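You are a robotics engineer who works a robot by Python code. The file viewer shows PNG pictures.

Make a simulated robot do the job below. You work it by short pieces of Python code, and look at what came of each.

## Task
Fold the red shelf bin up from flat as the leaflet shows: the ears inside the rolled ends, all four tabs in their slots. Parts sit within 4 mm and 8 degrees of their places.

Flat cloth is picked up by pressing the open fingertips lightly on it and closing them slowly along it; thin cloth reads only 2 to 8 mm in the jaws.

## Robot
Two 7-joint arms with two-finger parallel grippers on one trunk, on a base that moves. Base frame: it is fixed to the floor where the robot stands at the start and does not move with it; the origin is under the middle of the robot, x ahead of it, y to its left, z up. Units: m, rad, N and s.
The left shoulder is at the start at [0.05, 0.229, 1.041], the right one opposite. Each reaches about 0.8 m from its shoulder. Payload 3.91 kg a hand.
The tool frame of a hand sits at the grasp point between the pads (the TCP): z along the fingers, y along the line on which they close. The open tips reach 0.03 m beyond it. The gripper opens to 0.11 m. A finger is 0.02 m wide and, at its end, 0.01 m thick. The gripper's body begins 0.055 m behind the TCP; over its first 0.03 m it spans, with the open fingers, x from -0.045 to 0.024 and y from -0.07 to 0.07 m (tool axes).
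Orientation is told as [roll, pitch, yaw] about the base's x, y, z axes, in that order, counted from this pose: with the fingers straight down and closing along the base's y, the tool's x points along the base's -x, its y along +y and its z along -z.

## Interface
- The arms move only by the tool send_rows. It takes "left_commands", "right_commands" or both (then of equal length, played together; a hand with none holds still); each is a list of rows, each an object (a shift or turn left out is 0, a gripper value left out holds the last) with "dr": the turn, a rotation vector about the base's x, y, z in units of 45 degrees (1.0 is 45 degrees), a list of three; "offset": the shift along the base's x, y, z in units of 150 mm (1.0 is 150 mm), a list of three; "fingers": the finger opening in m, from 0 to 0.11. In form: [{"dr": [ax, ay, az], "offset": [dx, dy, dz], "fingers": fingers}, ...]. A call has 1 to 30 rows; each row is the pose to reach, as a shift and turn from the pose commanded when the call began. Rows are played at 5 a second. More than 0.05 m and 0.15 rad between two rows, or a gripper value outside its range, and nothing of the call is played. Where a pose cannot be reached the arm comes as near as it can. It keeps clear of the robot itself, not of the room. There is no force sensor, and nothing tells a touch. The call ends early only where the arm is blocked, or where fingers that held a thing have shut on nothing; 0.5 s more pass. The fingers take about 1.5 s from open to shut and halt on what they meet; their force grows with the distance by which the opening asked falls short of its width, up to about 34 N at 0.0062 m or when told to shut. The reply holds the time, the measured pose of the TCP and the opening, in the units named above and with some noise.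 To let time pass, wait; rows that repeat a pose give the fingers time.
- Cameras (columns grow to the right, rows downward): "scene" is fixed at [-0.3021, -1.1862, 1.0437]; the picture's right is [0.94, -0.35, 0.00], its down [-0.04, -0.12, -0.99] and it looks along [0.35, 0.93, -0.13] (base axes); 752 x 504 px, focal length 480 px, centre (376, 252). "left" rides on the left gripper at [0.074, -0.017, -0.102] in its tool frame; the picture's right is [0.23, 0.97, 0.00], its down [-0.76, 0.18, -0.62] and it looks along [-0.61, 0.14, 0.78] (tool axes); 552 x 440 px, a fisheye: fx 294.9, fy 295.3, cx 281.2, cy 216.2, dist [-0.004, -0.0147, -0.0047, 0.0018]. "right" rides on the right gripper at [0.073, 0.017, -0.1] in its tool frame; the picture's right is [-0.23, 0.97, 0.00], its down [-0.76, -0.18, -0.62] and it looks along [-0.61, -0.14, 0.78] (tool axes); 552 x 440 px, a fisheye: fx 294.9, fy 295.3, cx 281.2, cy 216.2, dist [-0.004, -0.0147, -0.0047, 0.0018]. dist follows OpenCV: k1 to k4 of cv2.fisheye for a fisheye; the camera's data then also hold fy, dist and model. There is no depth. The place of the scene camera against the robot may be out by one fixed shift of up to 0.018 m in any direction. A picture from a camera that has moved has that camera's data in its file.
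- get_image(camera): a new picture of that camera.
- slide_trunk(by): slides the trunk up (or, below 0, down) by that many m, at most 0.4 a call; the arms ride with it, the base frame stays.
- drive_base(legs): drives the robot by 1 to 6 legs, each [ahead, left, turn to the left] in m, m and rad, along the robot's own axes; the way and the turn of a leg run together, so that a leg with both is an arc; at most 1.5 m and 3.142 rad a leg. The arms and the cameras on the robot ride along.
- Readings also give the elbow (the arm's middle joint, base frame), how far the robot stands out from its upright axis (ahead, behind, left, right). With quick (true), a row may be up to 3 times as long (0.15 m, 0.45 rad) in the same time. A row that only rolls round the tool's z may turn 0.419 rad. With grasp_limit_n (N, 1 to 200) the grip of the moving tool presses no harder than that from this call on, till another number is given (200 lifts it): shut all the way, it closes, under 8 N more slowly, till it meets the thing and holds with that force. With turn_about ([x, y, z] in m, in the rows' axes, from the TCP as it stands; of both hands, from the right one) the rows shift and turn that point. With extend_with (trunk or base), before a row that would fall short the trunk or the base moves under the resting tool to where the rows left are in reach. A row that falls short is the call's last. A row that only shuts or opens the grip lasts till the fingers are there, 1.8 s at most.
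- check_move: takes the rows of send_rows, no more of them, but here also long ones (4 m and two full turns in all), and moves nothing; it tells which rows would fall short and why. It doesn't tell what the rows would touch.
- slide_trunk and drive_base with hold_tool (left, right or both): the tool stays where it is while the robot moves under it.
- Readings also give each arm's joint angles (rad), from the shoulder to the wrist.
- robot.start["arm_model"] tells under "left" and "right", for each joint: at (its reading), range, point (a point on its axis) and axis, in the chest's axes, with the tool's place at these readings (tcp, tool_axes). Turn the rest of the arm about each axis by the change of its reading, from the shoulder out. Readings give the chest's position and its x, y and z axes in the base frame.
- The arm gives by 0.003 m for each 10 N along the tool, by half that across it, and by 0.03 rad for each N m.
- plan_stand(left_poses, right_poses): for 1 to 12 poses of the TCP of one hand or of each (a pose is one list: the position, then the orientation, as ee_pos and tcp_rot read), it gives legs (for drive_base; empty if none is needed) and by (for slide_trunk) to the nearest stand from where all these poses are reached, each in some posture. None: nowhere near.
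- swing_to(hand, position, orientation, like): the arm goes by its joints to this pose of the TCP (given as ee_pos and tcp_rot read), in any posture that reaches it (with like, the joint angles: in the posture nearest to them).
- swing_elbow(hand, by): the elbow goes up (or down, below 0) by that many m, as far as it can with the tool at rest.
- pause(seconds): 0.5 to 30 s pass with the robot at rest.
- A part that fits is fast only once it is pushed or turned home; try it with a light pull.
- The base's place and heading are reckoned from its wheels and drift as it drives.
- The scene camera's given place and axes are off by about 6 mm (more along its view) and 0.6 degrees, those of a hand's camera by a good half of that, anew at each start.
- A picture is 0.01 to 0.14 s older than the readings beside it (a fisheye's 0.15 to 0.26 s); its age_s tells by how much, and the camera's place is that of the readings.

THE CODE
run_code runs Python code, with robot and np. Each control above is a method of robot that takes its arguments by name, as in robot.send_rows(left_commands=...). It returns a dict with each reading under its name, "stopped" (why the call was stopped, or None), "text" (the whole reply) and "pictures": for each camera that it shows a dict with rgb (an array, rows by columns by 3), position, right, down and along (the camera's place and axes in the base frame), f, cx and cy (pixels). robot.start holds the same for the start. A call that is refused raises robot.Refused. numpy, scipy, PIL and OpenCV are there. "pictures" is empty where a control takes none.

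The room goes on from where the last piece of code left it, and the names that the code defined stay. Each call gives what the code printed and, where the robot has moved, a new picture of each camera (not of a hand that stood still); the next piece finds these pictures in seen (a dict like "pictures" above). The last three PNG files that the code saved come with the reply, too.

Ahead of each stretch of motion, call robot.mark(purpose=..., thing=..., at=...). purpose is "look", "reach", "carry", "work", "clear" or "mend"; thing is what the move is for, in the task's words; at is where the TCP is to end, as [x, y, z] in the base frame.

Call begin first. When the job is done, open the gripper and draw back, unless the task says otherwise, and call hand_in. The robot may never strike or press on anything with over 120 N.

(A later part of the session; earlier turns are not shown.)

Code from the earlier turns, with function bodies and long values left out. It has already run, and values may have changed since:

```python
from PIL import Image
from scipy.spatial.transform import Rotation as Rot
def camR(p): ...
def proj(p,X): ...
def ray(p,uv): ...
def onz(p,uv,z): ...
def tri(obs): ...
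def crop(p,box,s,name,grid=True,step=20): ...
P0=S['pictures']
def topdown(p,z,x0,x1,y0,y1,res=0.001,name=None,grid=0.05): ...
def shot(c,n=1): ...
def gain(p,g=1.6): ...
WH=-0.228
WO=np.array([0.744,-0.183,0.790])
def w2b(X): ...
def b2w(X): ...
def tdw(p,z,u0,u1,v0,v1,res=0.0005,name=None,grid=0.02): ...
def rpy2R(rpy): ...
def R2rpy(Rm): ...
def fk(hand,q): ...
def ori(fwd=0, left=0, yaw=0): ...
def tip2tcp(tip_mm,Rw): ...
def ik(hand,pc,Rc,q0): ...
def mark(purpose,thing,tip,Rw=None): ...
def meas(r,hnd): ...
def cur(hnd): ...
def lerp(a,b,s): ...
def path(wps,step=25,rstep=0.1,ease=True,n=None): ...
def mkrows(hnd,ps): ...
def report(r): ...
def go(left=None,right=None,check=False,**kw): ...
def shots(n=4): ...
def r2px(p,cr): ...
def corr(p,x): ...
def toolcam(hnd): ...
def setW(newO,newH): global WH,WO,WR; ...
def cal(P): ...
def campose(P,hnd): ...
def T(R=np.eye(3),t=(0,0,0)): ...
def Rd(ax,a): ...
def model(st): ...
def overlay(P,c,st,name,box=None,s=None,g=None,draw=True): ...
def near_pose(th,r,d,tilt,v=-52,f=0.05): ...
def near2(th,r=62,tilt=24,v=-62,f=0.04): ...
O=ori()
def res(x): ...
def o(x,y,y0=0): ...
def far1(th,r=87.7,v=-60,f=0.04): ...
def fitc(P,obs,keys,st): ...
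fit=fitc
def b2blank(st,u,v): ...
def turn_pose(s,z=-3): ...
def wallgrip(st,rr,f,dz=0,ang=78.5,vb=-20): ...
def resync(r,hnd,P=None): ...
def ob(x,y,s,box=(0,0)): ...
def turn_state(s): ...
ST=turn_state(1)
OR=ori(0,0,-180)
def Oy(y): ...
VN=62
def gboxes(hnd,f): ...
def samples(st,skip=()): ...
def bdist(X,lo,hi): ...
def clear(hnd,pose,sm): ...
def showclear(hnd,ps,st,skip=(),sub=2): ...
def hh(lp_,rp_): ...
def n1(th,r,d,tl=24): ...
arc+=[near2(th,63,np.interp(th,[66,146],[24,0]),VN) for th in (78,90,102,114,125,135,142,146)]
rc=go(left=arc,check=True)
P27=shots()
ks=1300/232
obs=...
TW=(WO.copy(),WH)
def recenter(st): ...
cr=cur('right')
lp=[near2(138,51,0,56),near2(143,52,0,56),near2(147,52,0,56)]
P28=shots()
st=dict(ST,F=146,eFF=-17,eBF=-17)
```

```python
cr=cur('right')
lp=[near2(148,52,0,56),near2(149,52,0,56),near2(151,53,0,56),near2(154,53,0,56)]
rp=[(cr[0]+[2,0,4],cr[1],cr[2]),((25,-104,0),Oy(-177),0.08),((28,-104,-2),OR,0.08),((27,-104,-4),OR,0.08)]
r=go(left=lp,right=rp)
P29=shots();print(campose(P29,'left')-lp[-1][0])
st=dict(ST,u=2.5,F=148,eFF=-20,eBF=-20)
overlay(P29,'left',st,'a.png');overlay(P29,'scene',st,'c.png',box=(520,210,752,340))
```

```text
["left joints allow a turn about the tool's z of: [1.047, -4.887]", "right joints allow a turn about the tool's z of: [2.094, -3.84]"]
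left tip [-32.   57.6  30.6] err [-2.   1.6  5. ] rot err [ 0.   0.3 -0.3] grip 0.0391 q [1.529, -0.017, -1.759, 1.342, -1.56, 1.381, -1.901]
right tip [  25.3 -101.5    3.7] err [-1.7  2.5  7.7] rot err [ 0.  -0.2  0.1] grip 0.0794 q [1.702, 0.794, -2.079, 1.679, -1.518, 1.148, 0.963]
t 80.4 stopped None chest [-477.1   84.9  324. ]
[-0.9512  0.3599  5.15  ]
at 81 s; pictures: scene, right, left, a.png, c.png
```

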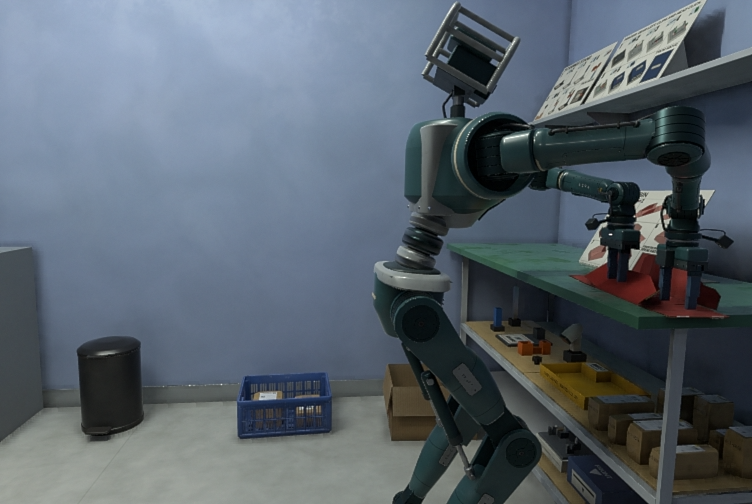

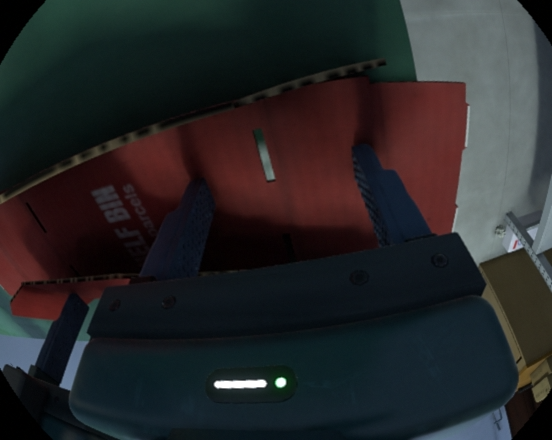

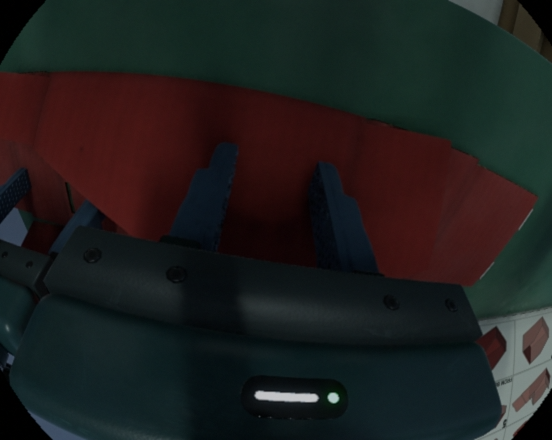

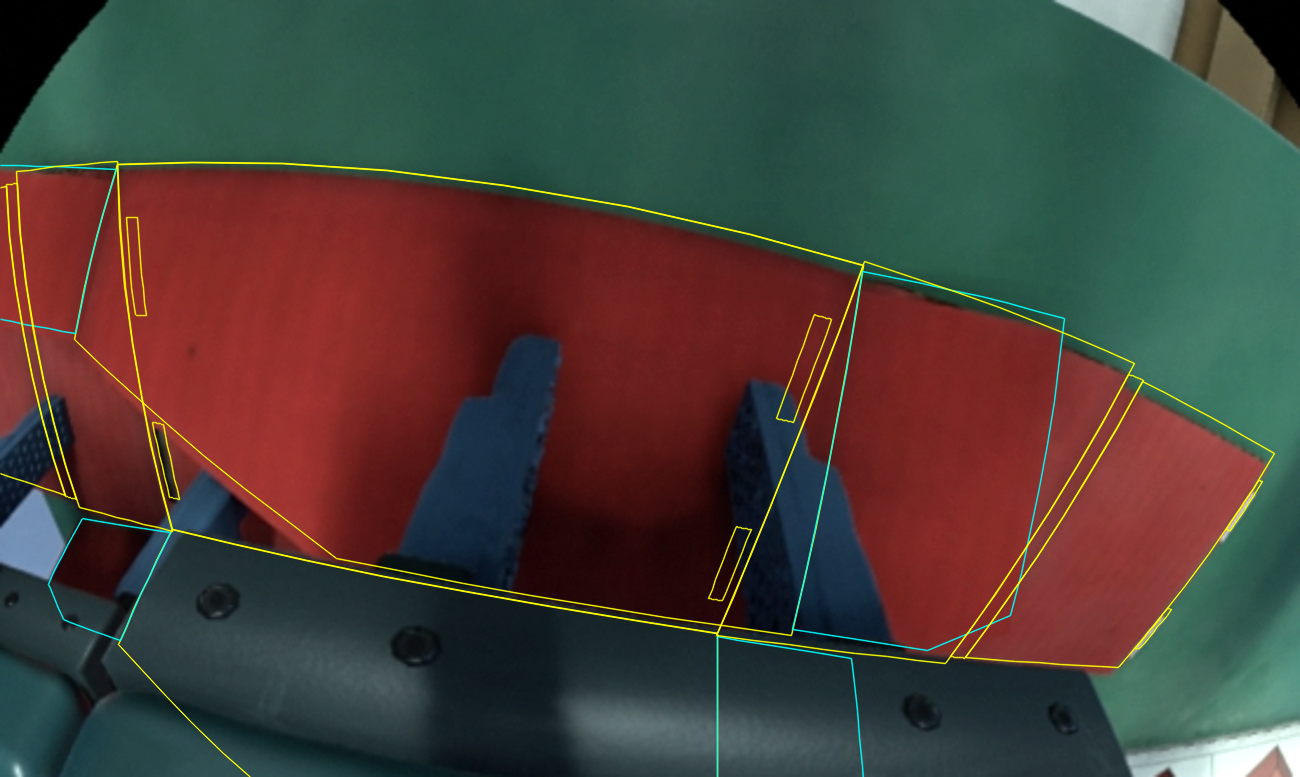

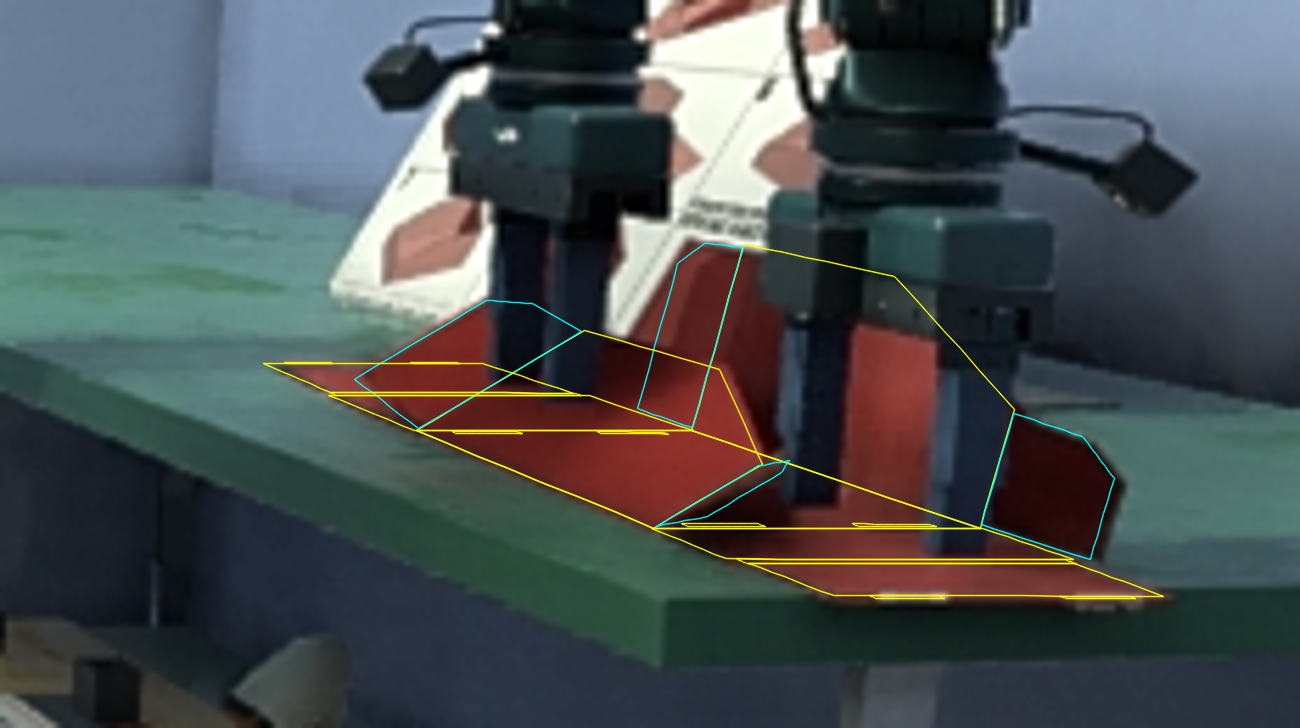

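```python
ST.update(u=3.0,v=0,yaw=-180.2);recenter(ST)
mark('reach','tall ear of the near side wall',(-101,139,16))
lp=path([cur('left'),near2(135,53,0,56),near2(115,54,0,56),near2(95,55,0,57),((-100,62,52),O,0.03),((-106,100,35),O,0.012),((-107,139,16),O,0.0)],step=17)
r=go(left=lp)
P30=shots();print(campose(P30,'left')-lp[-1][0])
ST.update(F=79,eFF=-7,eBF=-4)
overlay(P30,'left',ST,'a.png');overlay(P30,'scene',ST,'c.png',box=(520,210,752,340))
```

```text
["left joints allow a turn about the tool's z of: [1.222, -4.712]"]
left tip [-104.9  139.3   15.4] err [ 2.1  0.3 -0.6] rot err [-0.1  0.3  0.2] grip 0.0 q [1.541, 0.293, -1.822, 1.824, -1.66, 1.326, -1.712]
right tip [  22.8 -101.3    3.7] err [-1.6  2.6  7.7] rot err [ 0.  -0.1  0.1] grip 0.0794 q [1.703, 0.794, -2.077, 1.681, -1.517, 1.152, 0.965]
t 84.6 stopped None chest [-479.2   82.9  323.9]
[ 1.1437 -0.7674 -0.1151]
at 85 s; pictures: scene, left, a.png, c.png
```

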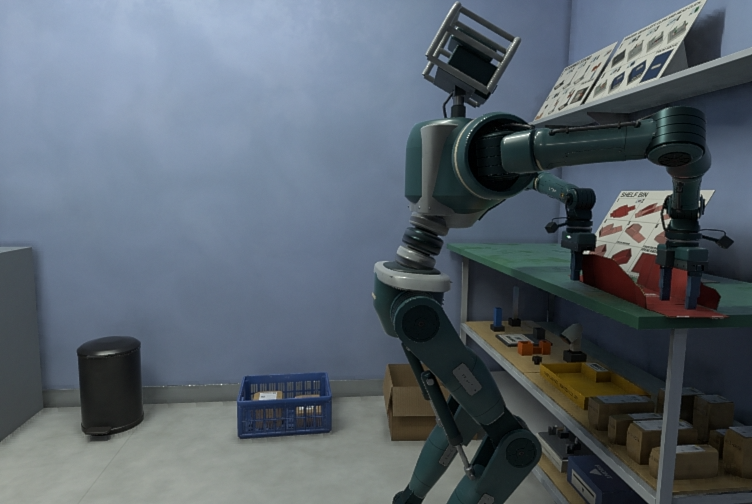

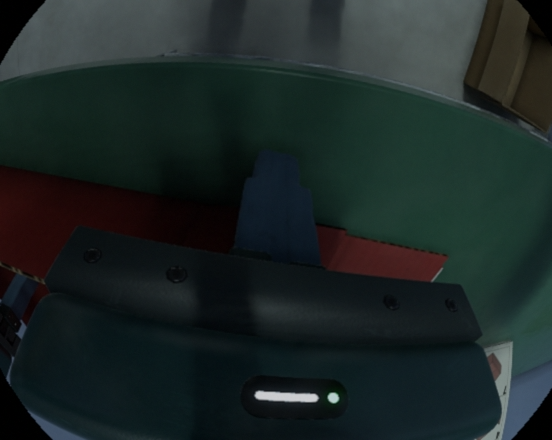

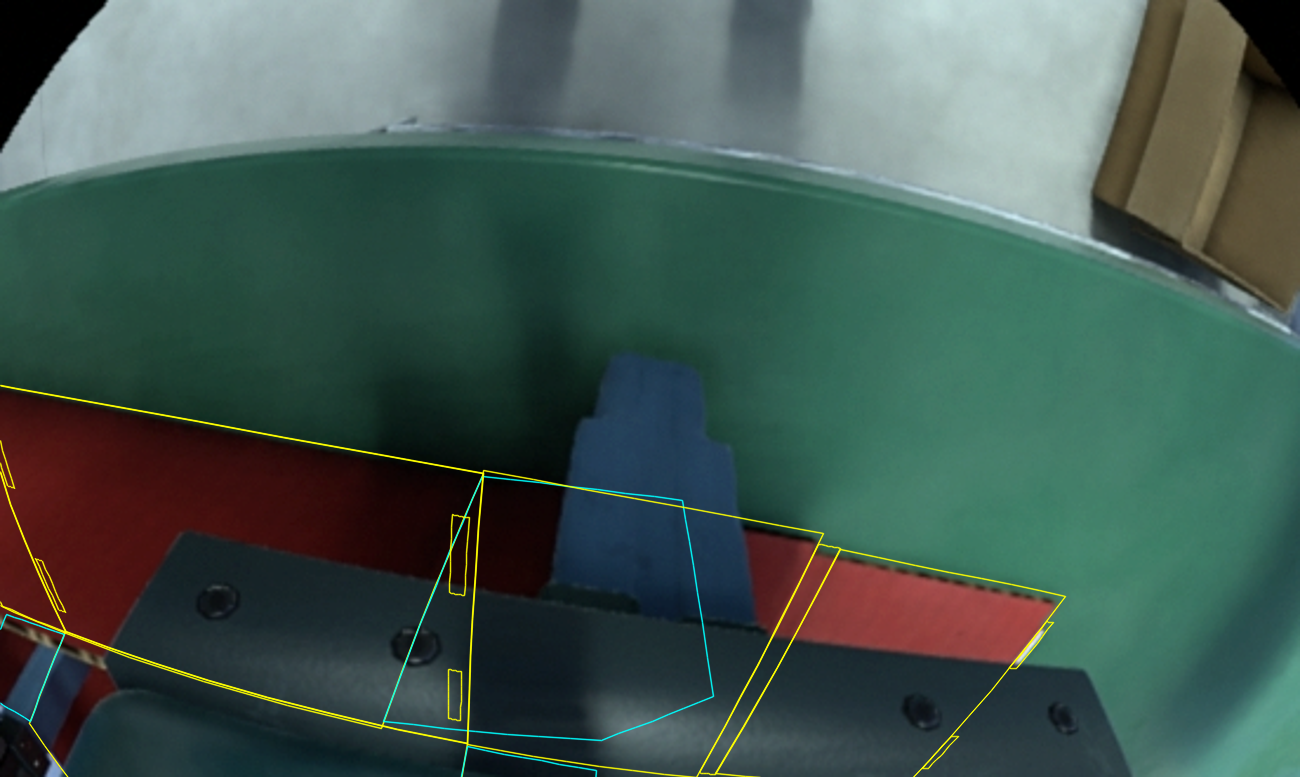

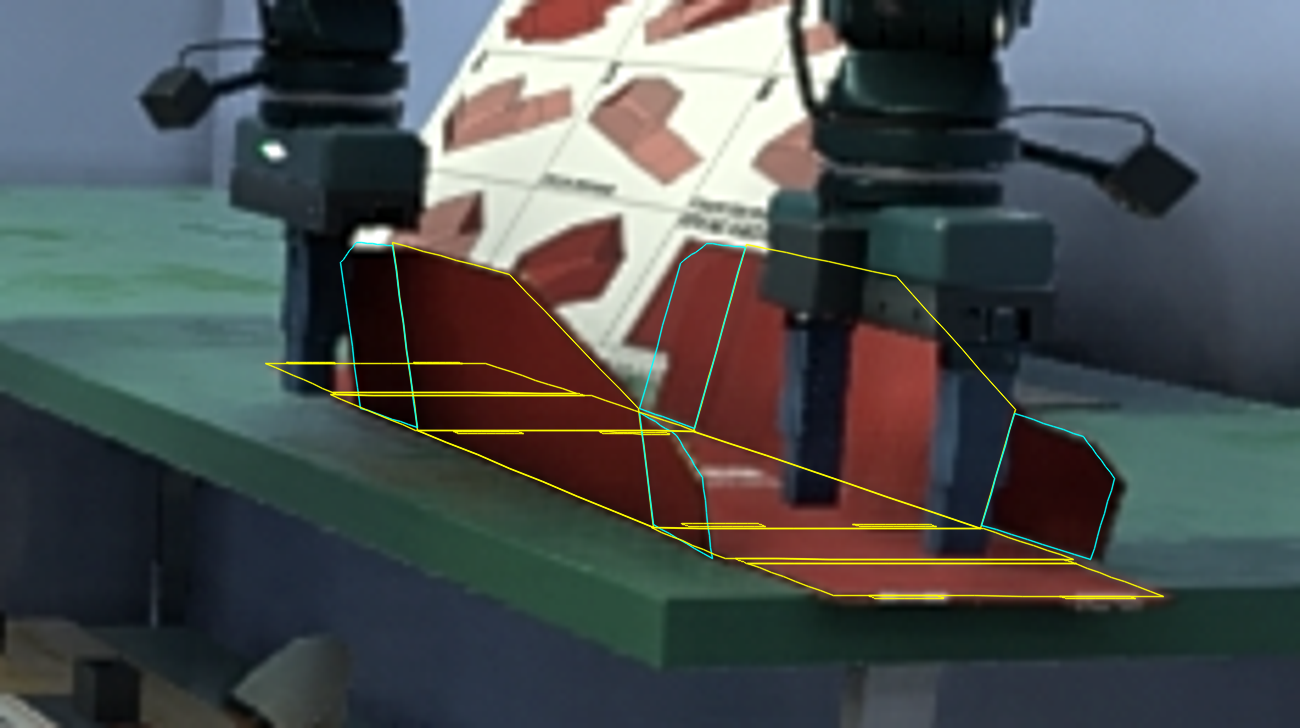

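```python
def earpose(su,sv,phi,Rw,z=16,rho=39,hu=70,tv=15,extra=0):
    p=np.radians(phi);e=np.array([-su*np.sin(p),sv*np.cos(p)]);n=np.array([-su*np.cos(p),-sv*np.sin(p)])
    s=10*abs(n[0])+tv*abs(n[1])+1.5+extra
    c=np.array([su*hu,sv*100])+rho*e-s*n
    return (np.array([c[0],c[1],z]),Rw,0.0)
cr=cur('right')
lp=[((-98,139,16),O,0.0),((-86,139,16),O,0.0)]+[earpose(-1,1,ph,O) for ph in(20,40,60,80,100,118,133,144,150)]
print([np.round(p[0]) for p in lp],hh(lp[-1],cr))
mark('work','tall ear of the near side wall',lp[-1][0])
r=go(left=lp,right=[((cr[0][0]-1,cr[0][1]+1.5,-8),cr[1],cr[2])])
P31=shots();print(campose(P31,'left')-lp[-1][0])
st=dict(ST,eBF=148,F=72)
overlay(P31,'left',st,'a.png');overlay(P31,'scene',st,'c.png',box=(520,210,752,340));overlay(P31,'right',st,'b.png',box=(0,100,276,400))
```

```text
[array([-98, 139,  16]), array([-86, 139,  16]), array([-72., 142.,  16.]), array([-59., 142.,  16.]), array([-46., 136.,  16.]), array([-35., 125.,  16.]), array([-28., 111.,  16.]), array([-26.,  99.,  16.]), array([-28.,  88.,  16.]), array([-32.,  79.,  16.]), array([-35.,  75.,  16.])] 39
["left joints allow a turn about the tool's z of: [1.047, -4.887]", "right joints allow a turn about the tool's z of: [1.92, -3.84]"]
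left tip [-33.2  76.6  15.4] err [ 2.   1.5 -0.6] rot err [-0.   0.1  0.1] grip 0.0 q [1.504, 0.04, -1.777, 1.382, -1.593, 1.356, -1.908]
right tip [  25.5 -101.3    3.4] err [ 2.1  1.2 11.4] rot err [-0.1 -0.6 -0.4] grip 0.0797 q [1.702, 0.792, -2.075, 1.674, -1.525, 1.147, 0.976]
t 88.0 stopped None chest [-479.4   83.   323.9]
[ 1.5174  3.2608 -2.1083]
at 88 s; pictures: scene, right, left, a.png, c.png, b.png
```

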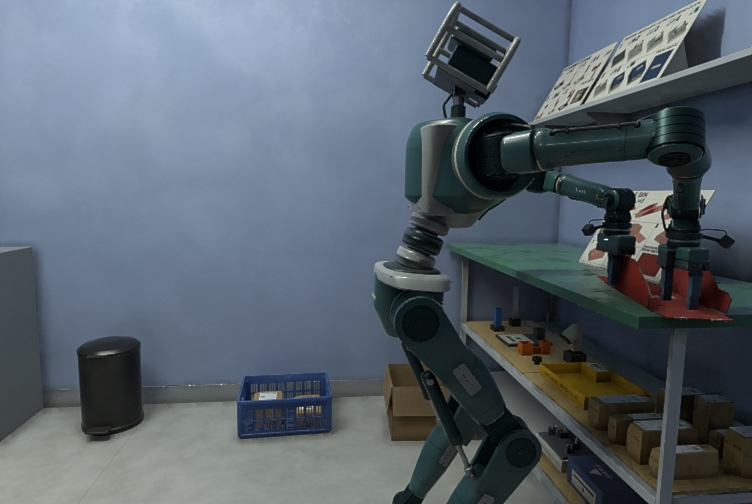

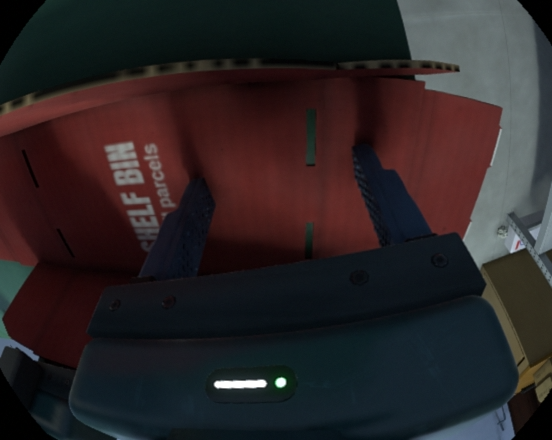

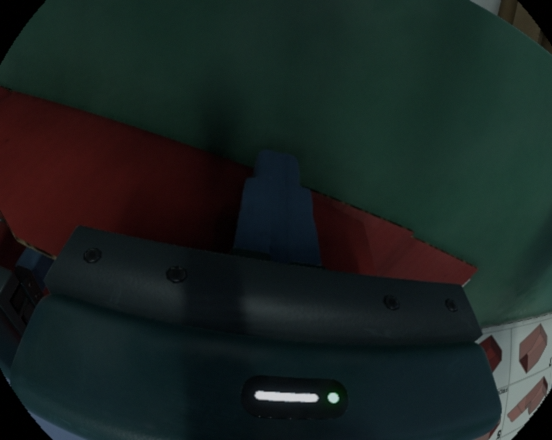

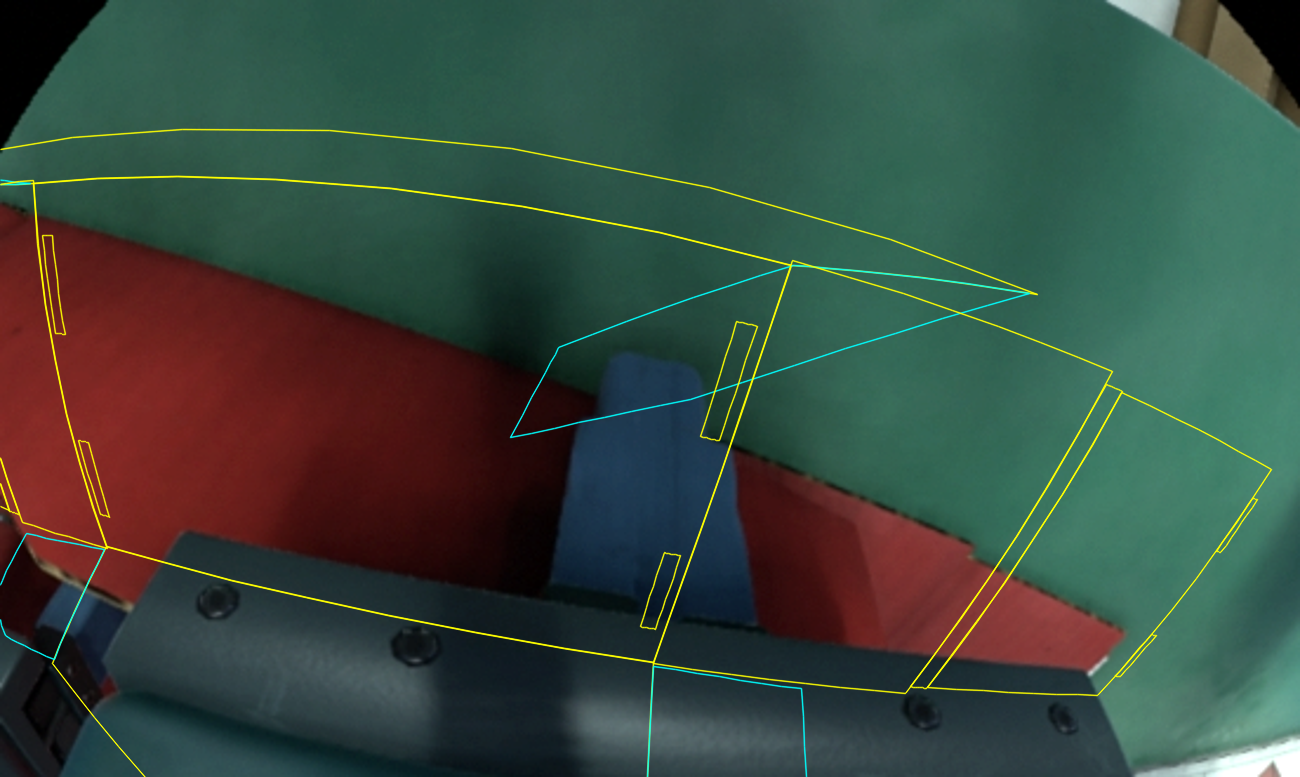

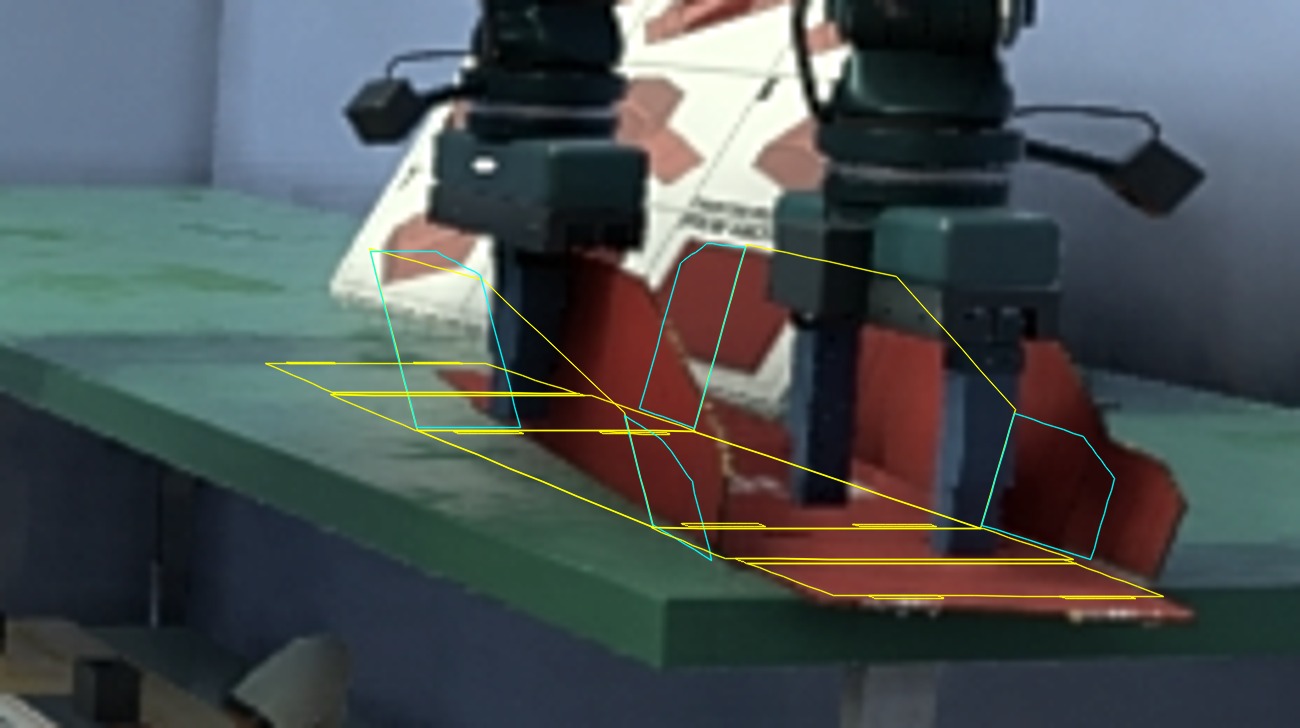

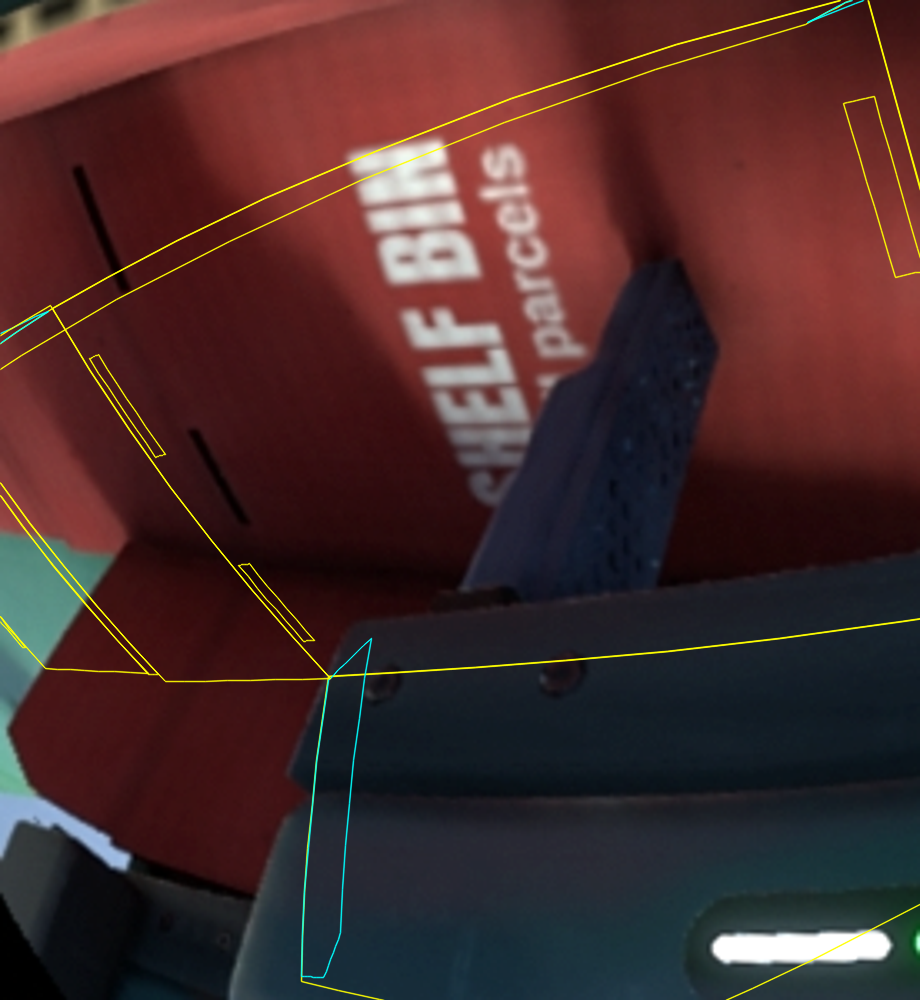

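```python
obs=[('right','sFN','c',np.array([311.5,137])),('right','sBN','c',np.array([30,168])),('right','sBF','c',np.array([65.5,243])),('right','fC',3,np.array([502,107])),('right','tf-1','c',np.array([496,146.5])),
('left','bC',2,o(1126,630)),('left','bA',2,o(973,543))]
st=dict(ST,F=92,eBF=10,u=35,v=-20,yaw=-195);st.update(fit(P31,obs,['u','v','yaw'],st))
def totable(X):
    return (w2b(np.asarray(X)/1000)-TW[0])@Rot.from_euler('z',TW[1]).as_matrix()*1000
print(totable(model(st)['bC']),totable(model(st)['fC']))
overlay(P31,'right',st,'a.png',box=(0,0,552,400));overlay(P31,'scene',st,'b.png',box=(520,180,752,340))
a=np.dstack([P0['scene']['rgb'][...,1],P31['scene']['rgb'][...,1],P31['scene']['rgb'][...,1]])
Image.fromarray(a).crop((560,180,752,300)).resize((1344,840),Image.BICUBIC).save('c.png')
```

```text
{'u': 24.7, 'v': -21.6, 'yaw': -191.2} [ 2.   0.4 -0.9 -0.3 -0.4 -0.1  0.4 -0.  -0.9 -0.7  1.1  0.5  1.5  0.5]
[[165.0038 153.7292   1.5   ]
 [ 44.1734 192.8315   1.5   ]
 [ 74.4778 278.3557   1.5   ]
 [190.5512 240.7928   1.5   ]] [[  52.469  -194.0152    1.5   ]
 [ -68.3615 -154.9128    1.5   ]
 [ -81.0697 -202.3022    1.5   ]
 [  35.0037 -239.8651    1.5   ]]
at 88 s; pictures: a.png, b.png, c.png
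```

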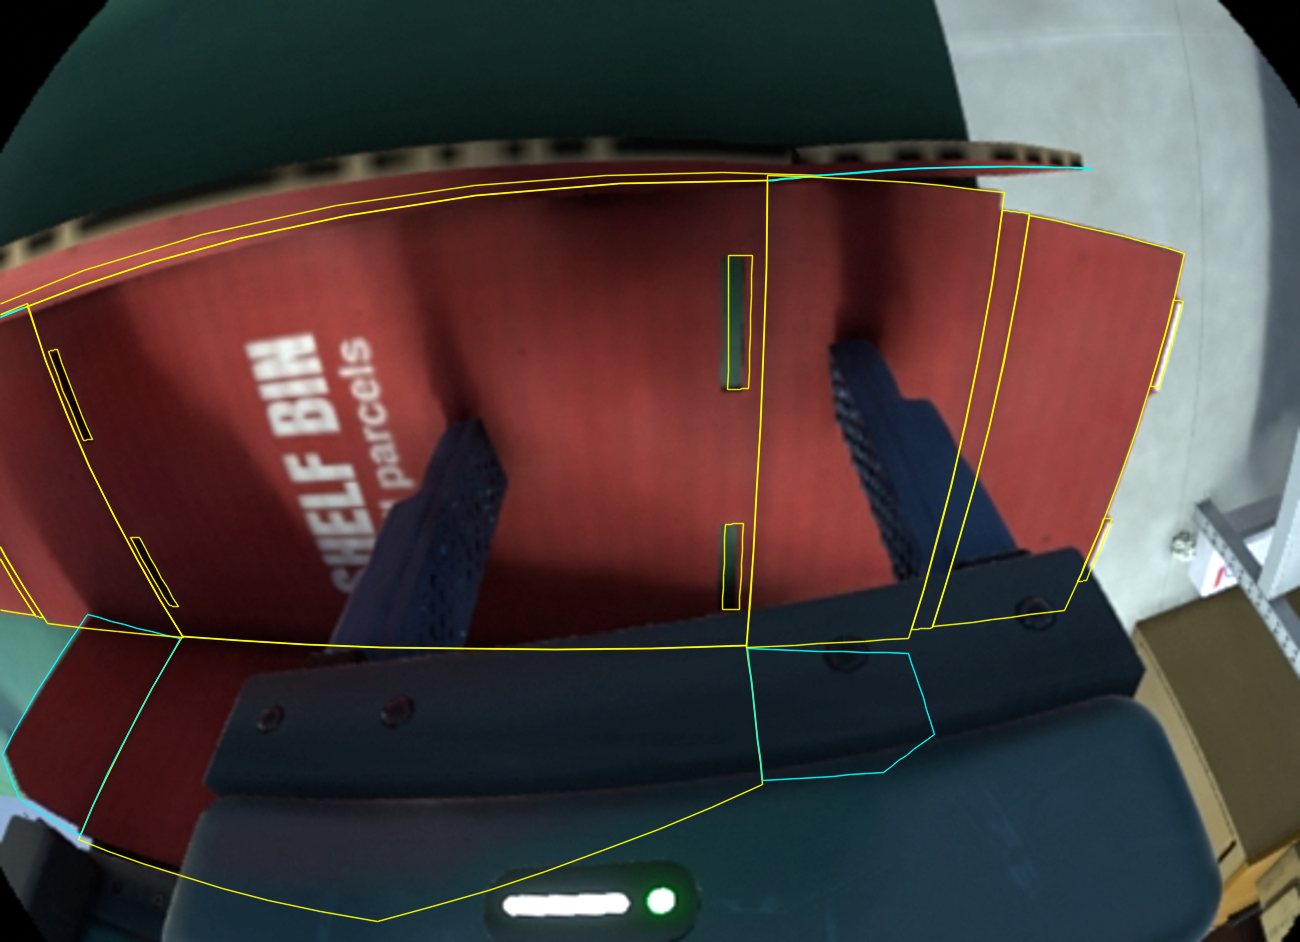

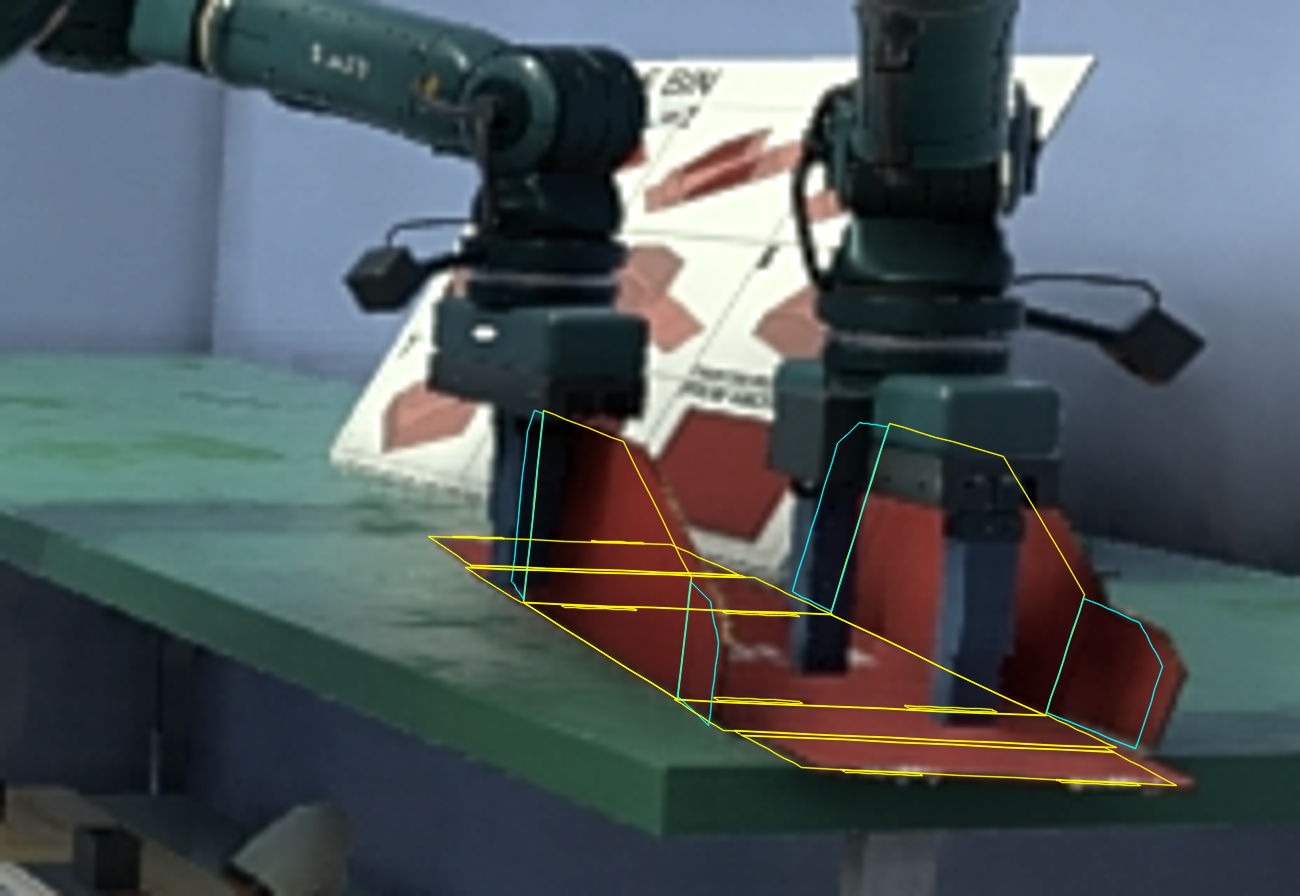

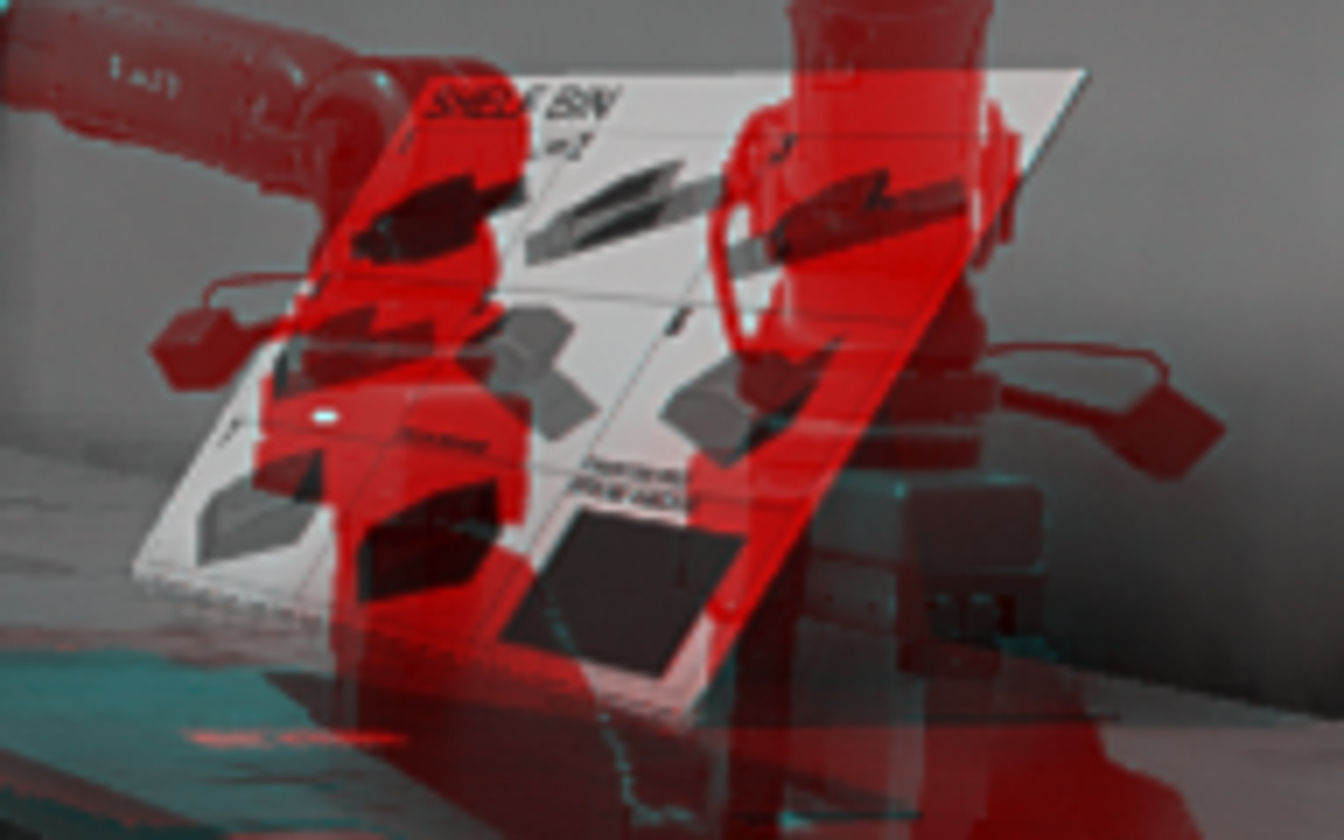

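```python
ST.update(u=24.7,v=-21.6,yaw=-191.2);recenter(ST)
def Bmat(st): return T(Rd('z',st['yaw']),(st['u'],st['v'],1.5))
def earframe(st,m,n,wall=None,phi=None):
    sg={'N':-1,'F':1}[n];sv={'F':1,'B':-1}[m]
    wall=st[n] if wall is None else wall;phi=st['e'+m+n] if phi is None else phi
    E=Bmat(st)@T(Rd('y',-sg*wall),(sg*67,0,0))@T(Rd('x',sv*phi),(0,sv*99.5,0))
    return E[:3,3],E[:3,0]*sg,E[:3,1]*sv
def eargrip(st,m,n,camsign,rr,hz,f,wall=None,phi=None):
    o_,up,e=earframe(st,m,n,wall,phi)
    z=-up;x=camsign*e
    return (o_+rr*e+hz*up,np.stack([x,np.cross(z,x),z],1),f)
tu=b2w(TW[0])*1000;tyaw=np.degrees(TW[1]-WH);print(tu,tyaw)
ST.update(F=79,eBF=3)
TG=dict(ST,u=tu[0],v=tu[1],yaw=-180+tyaw+3)
c=cur('left');print(c[0],cur('right')[0])
g0=eargrip(ST,'B','F',-1,80,26,0.034)
lp=path([c,((-100,88,20),c[1],0.0),((-118,125,27),Oy(40),0.012),((-112,170,28),Rd('y',-6)@Oy(70),0.028),((-88,186,28),g0[1],0.034),g0],step=20,rstep=0.13)
showclear('left',lp,ST)
tw=[eargrip(TG,'B','F',-1,41,26,0,phi=ph) for ph in range(0,156,15)]
go(left=lp[::2]+[eargrip(ST,'B','F',-1,41,26,0.03)]+tw,check=True)
```

```text
[-46.154    6.9233   0.    ] 17.89999999999998
[-77.5386  83.1786  16.    ] [ 14.3855 -79.5362  -8.    ]
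left -9 fin-1 F | -4.1 fin-1 F | 3.3 fin-1 F | 5.6 fin-1 F | 7.9 fin-1 F | 10.5 fin-1 eBF | 9.8 fin-1 eBF | 8.9 fin-1 eBF | 8.2 fin-1 eBF | 9.2 fin-1 eBF | 4.1 fin-1 eBF | 8.7 fin-1 eBF | 14.7 tip-1 eBF | 18.3 fin-1 eBF
19 rows: every row is in reach
at 88 s; pictures: scene
```

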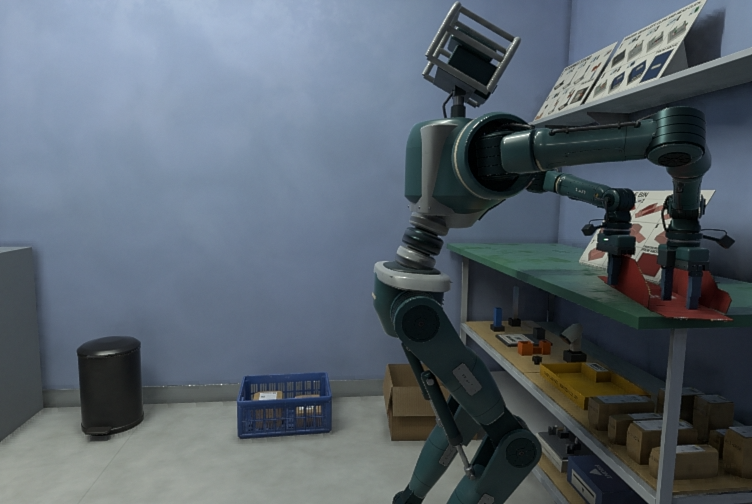

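```python
cr=cur('right')
mark('mend','tall ear of the near side wall',eargrip(ST,'B','F',-1,41,26,0)[0],g0[1])
r=go(left=lp,right=[((cr[0][0]+1,cr[0][1],-4),cr[1],cr[2])])
P32=shots();print(campose(P32,'left')-lp[-1][0])
overlay(P32,'left',ST,'a.png');overlay(P32,'right',ST,'b.png',box=(0,0,552,400))
```

```text
["left joints allow a turn about the tool's z of: [2.443, -3.665]", "right joints allow a turn about the tool's z of: [2.094, -3.84]"]
left tip [-64.4 181.4  25.3] err [ 3.4  2.  -2.5] rot err [-0.2 -0.2  0.1] grip 0.0331 q [1.545, 0.356, -1.785, 1.66, -1.785, 1.244, -0.579]
right tip [ 16.2 -78.    3.4] err [0.8 1.6 7.4] rot err [ 0.  -0.4 -0.4] grip 0.0797 q [1.707, 0.792, -2.072, 1.674, -1.517, 1.157, 0.97]
t 91.2 stopped None chest [-514.1    4.8  320.3]
[ 3.54    0.9561 -2.4821]
at 91 s; pictures: scene, left, a.png, b.png
```

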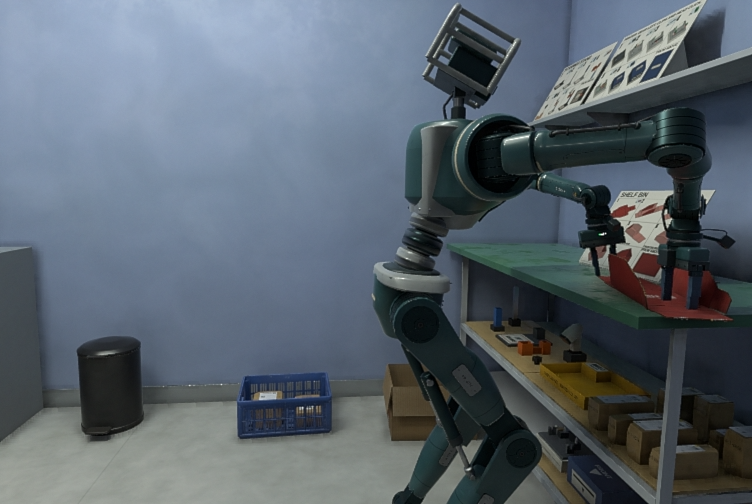

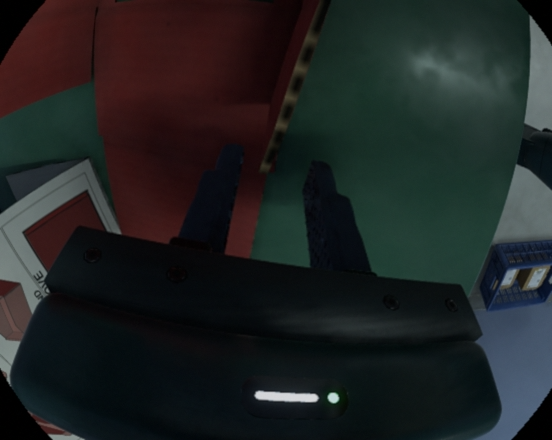

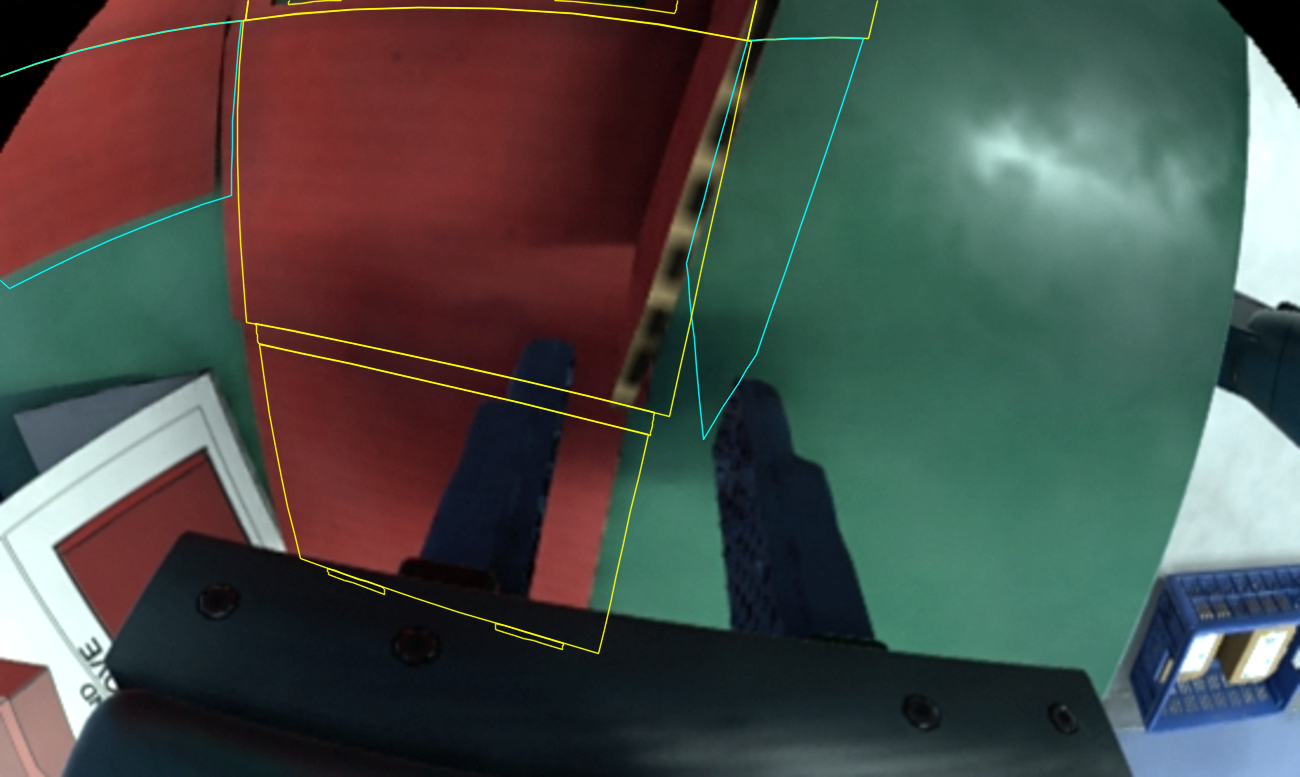

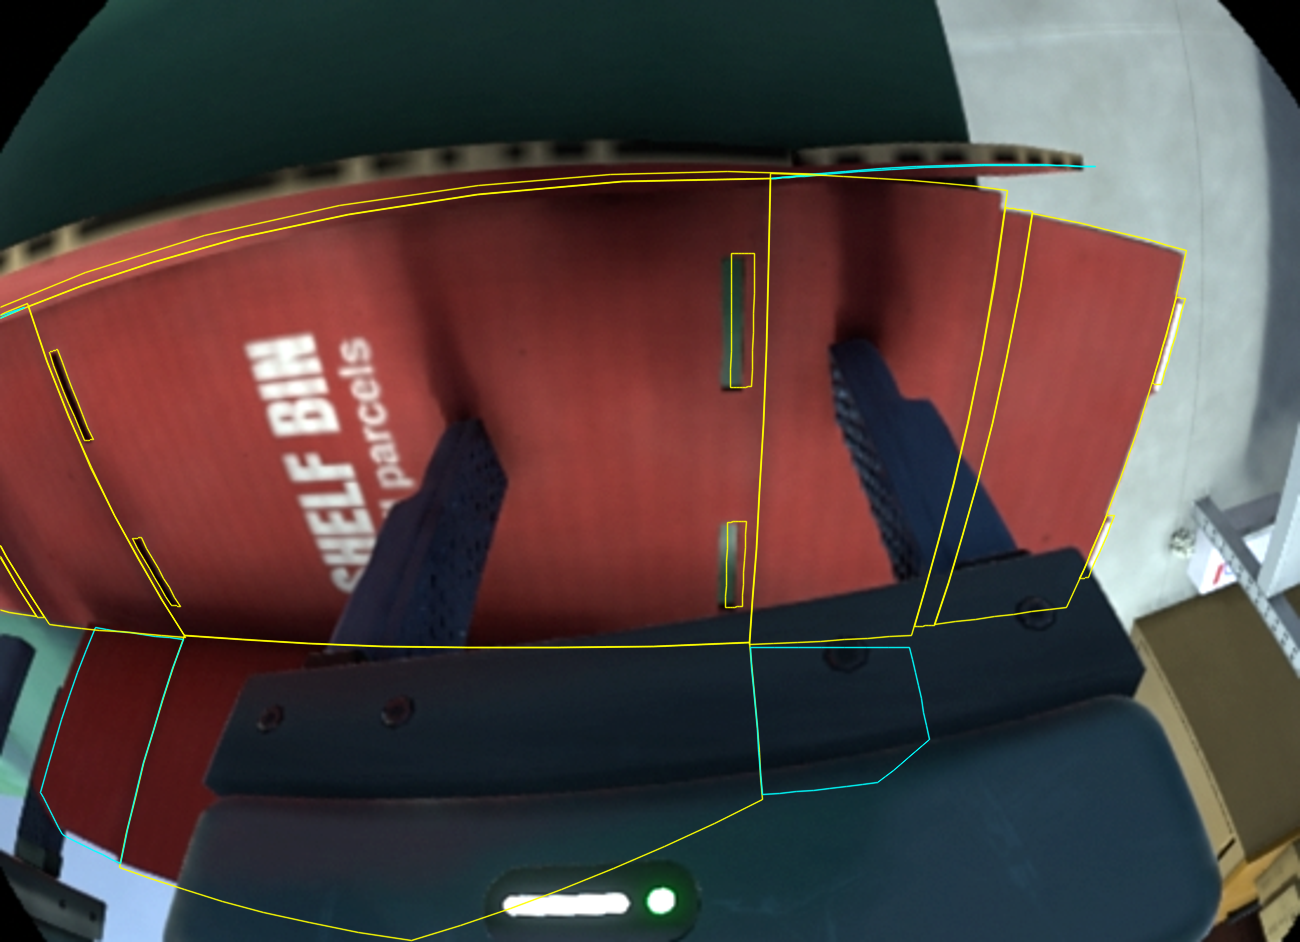

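```python
P33=shots()
print(np.abs(P33['left']['rgb'].astype(int)-P32['left']['rgb']).mean(),P32['left']['age_s'],P33['left']['age_s'],campose(P33,'left'),campose(P32,'left'))
q=robot.get_image(camera='left');print(q['text'],q['taken'])
obs=[('left','bA',3,o(231,318)),('left','bA',2,o(637,411)),('left','eBN',4,o(214,191)),('left','eBF',3,o(622,402))]
st=dict(ST);st.update(fit(P33,obs,['u','v','F'],st))
overlay(P33,'left',st,'a.png');overlay(P33,'scene',ST,'b.png',box=(560,210,752,340))
```

```text
0.5977533487044356 0.196 0.196 [-64.311  180.3464  25.3391] [-64.311  180.3464  25.3391]
taken 
{'u': 8.1, 'v': -1.7, 'F': 81.6} [-1.  -1.7  1.4 -3.3 -0.4 -0.7 -0.6  2.9]
at 91 s; pictures: a.png, b.png
```

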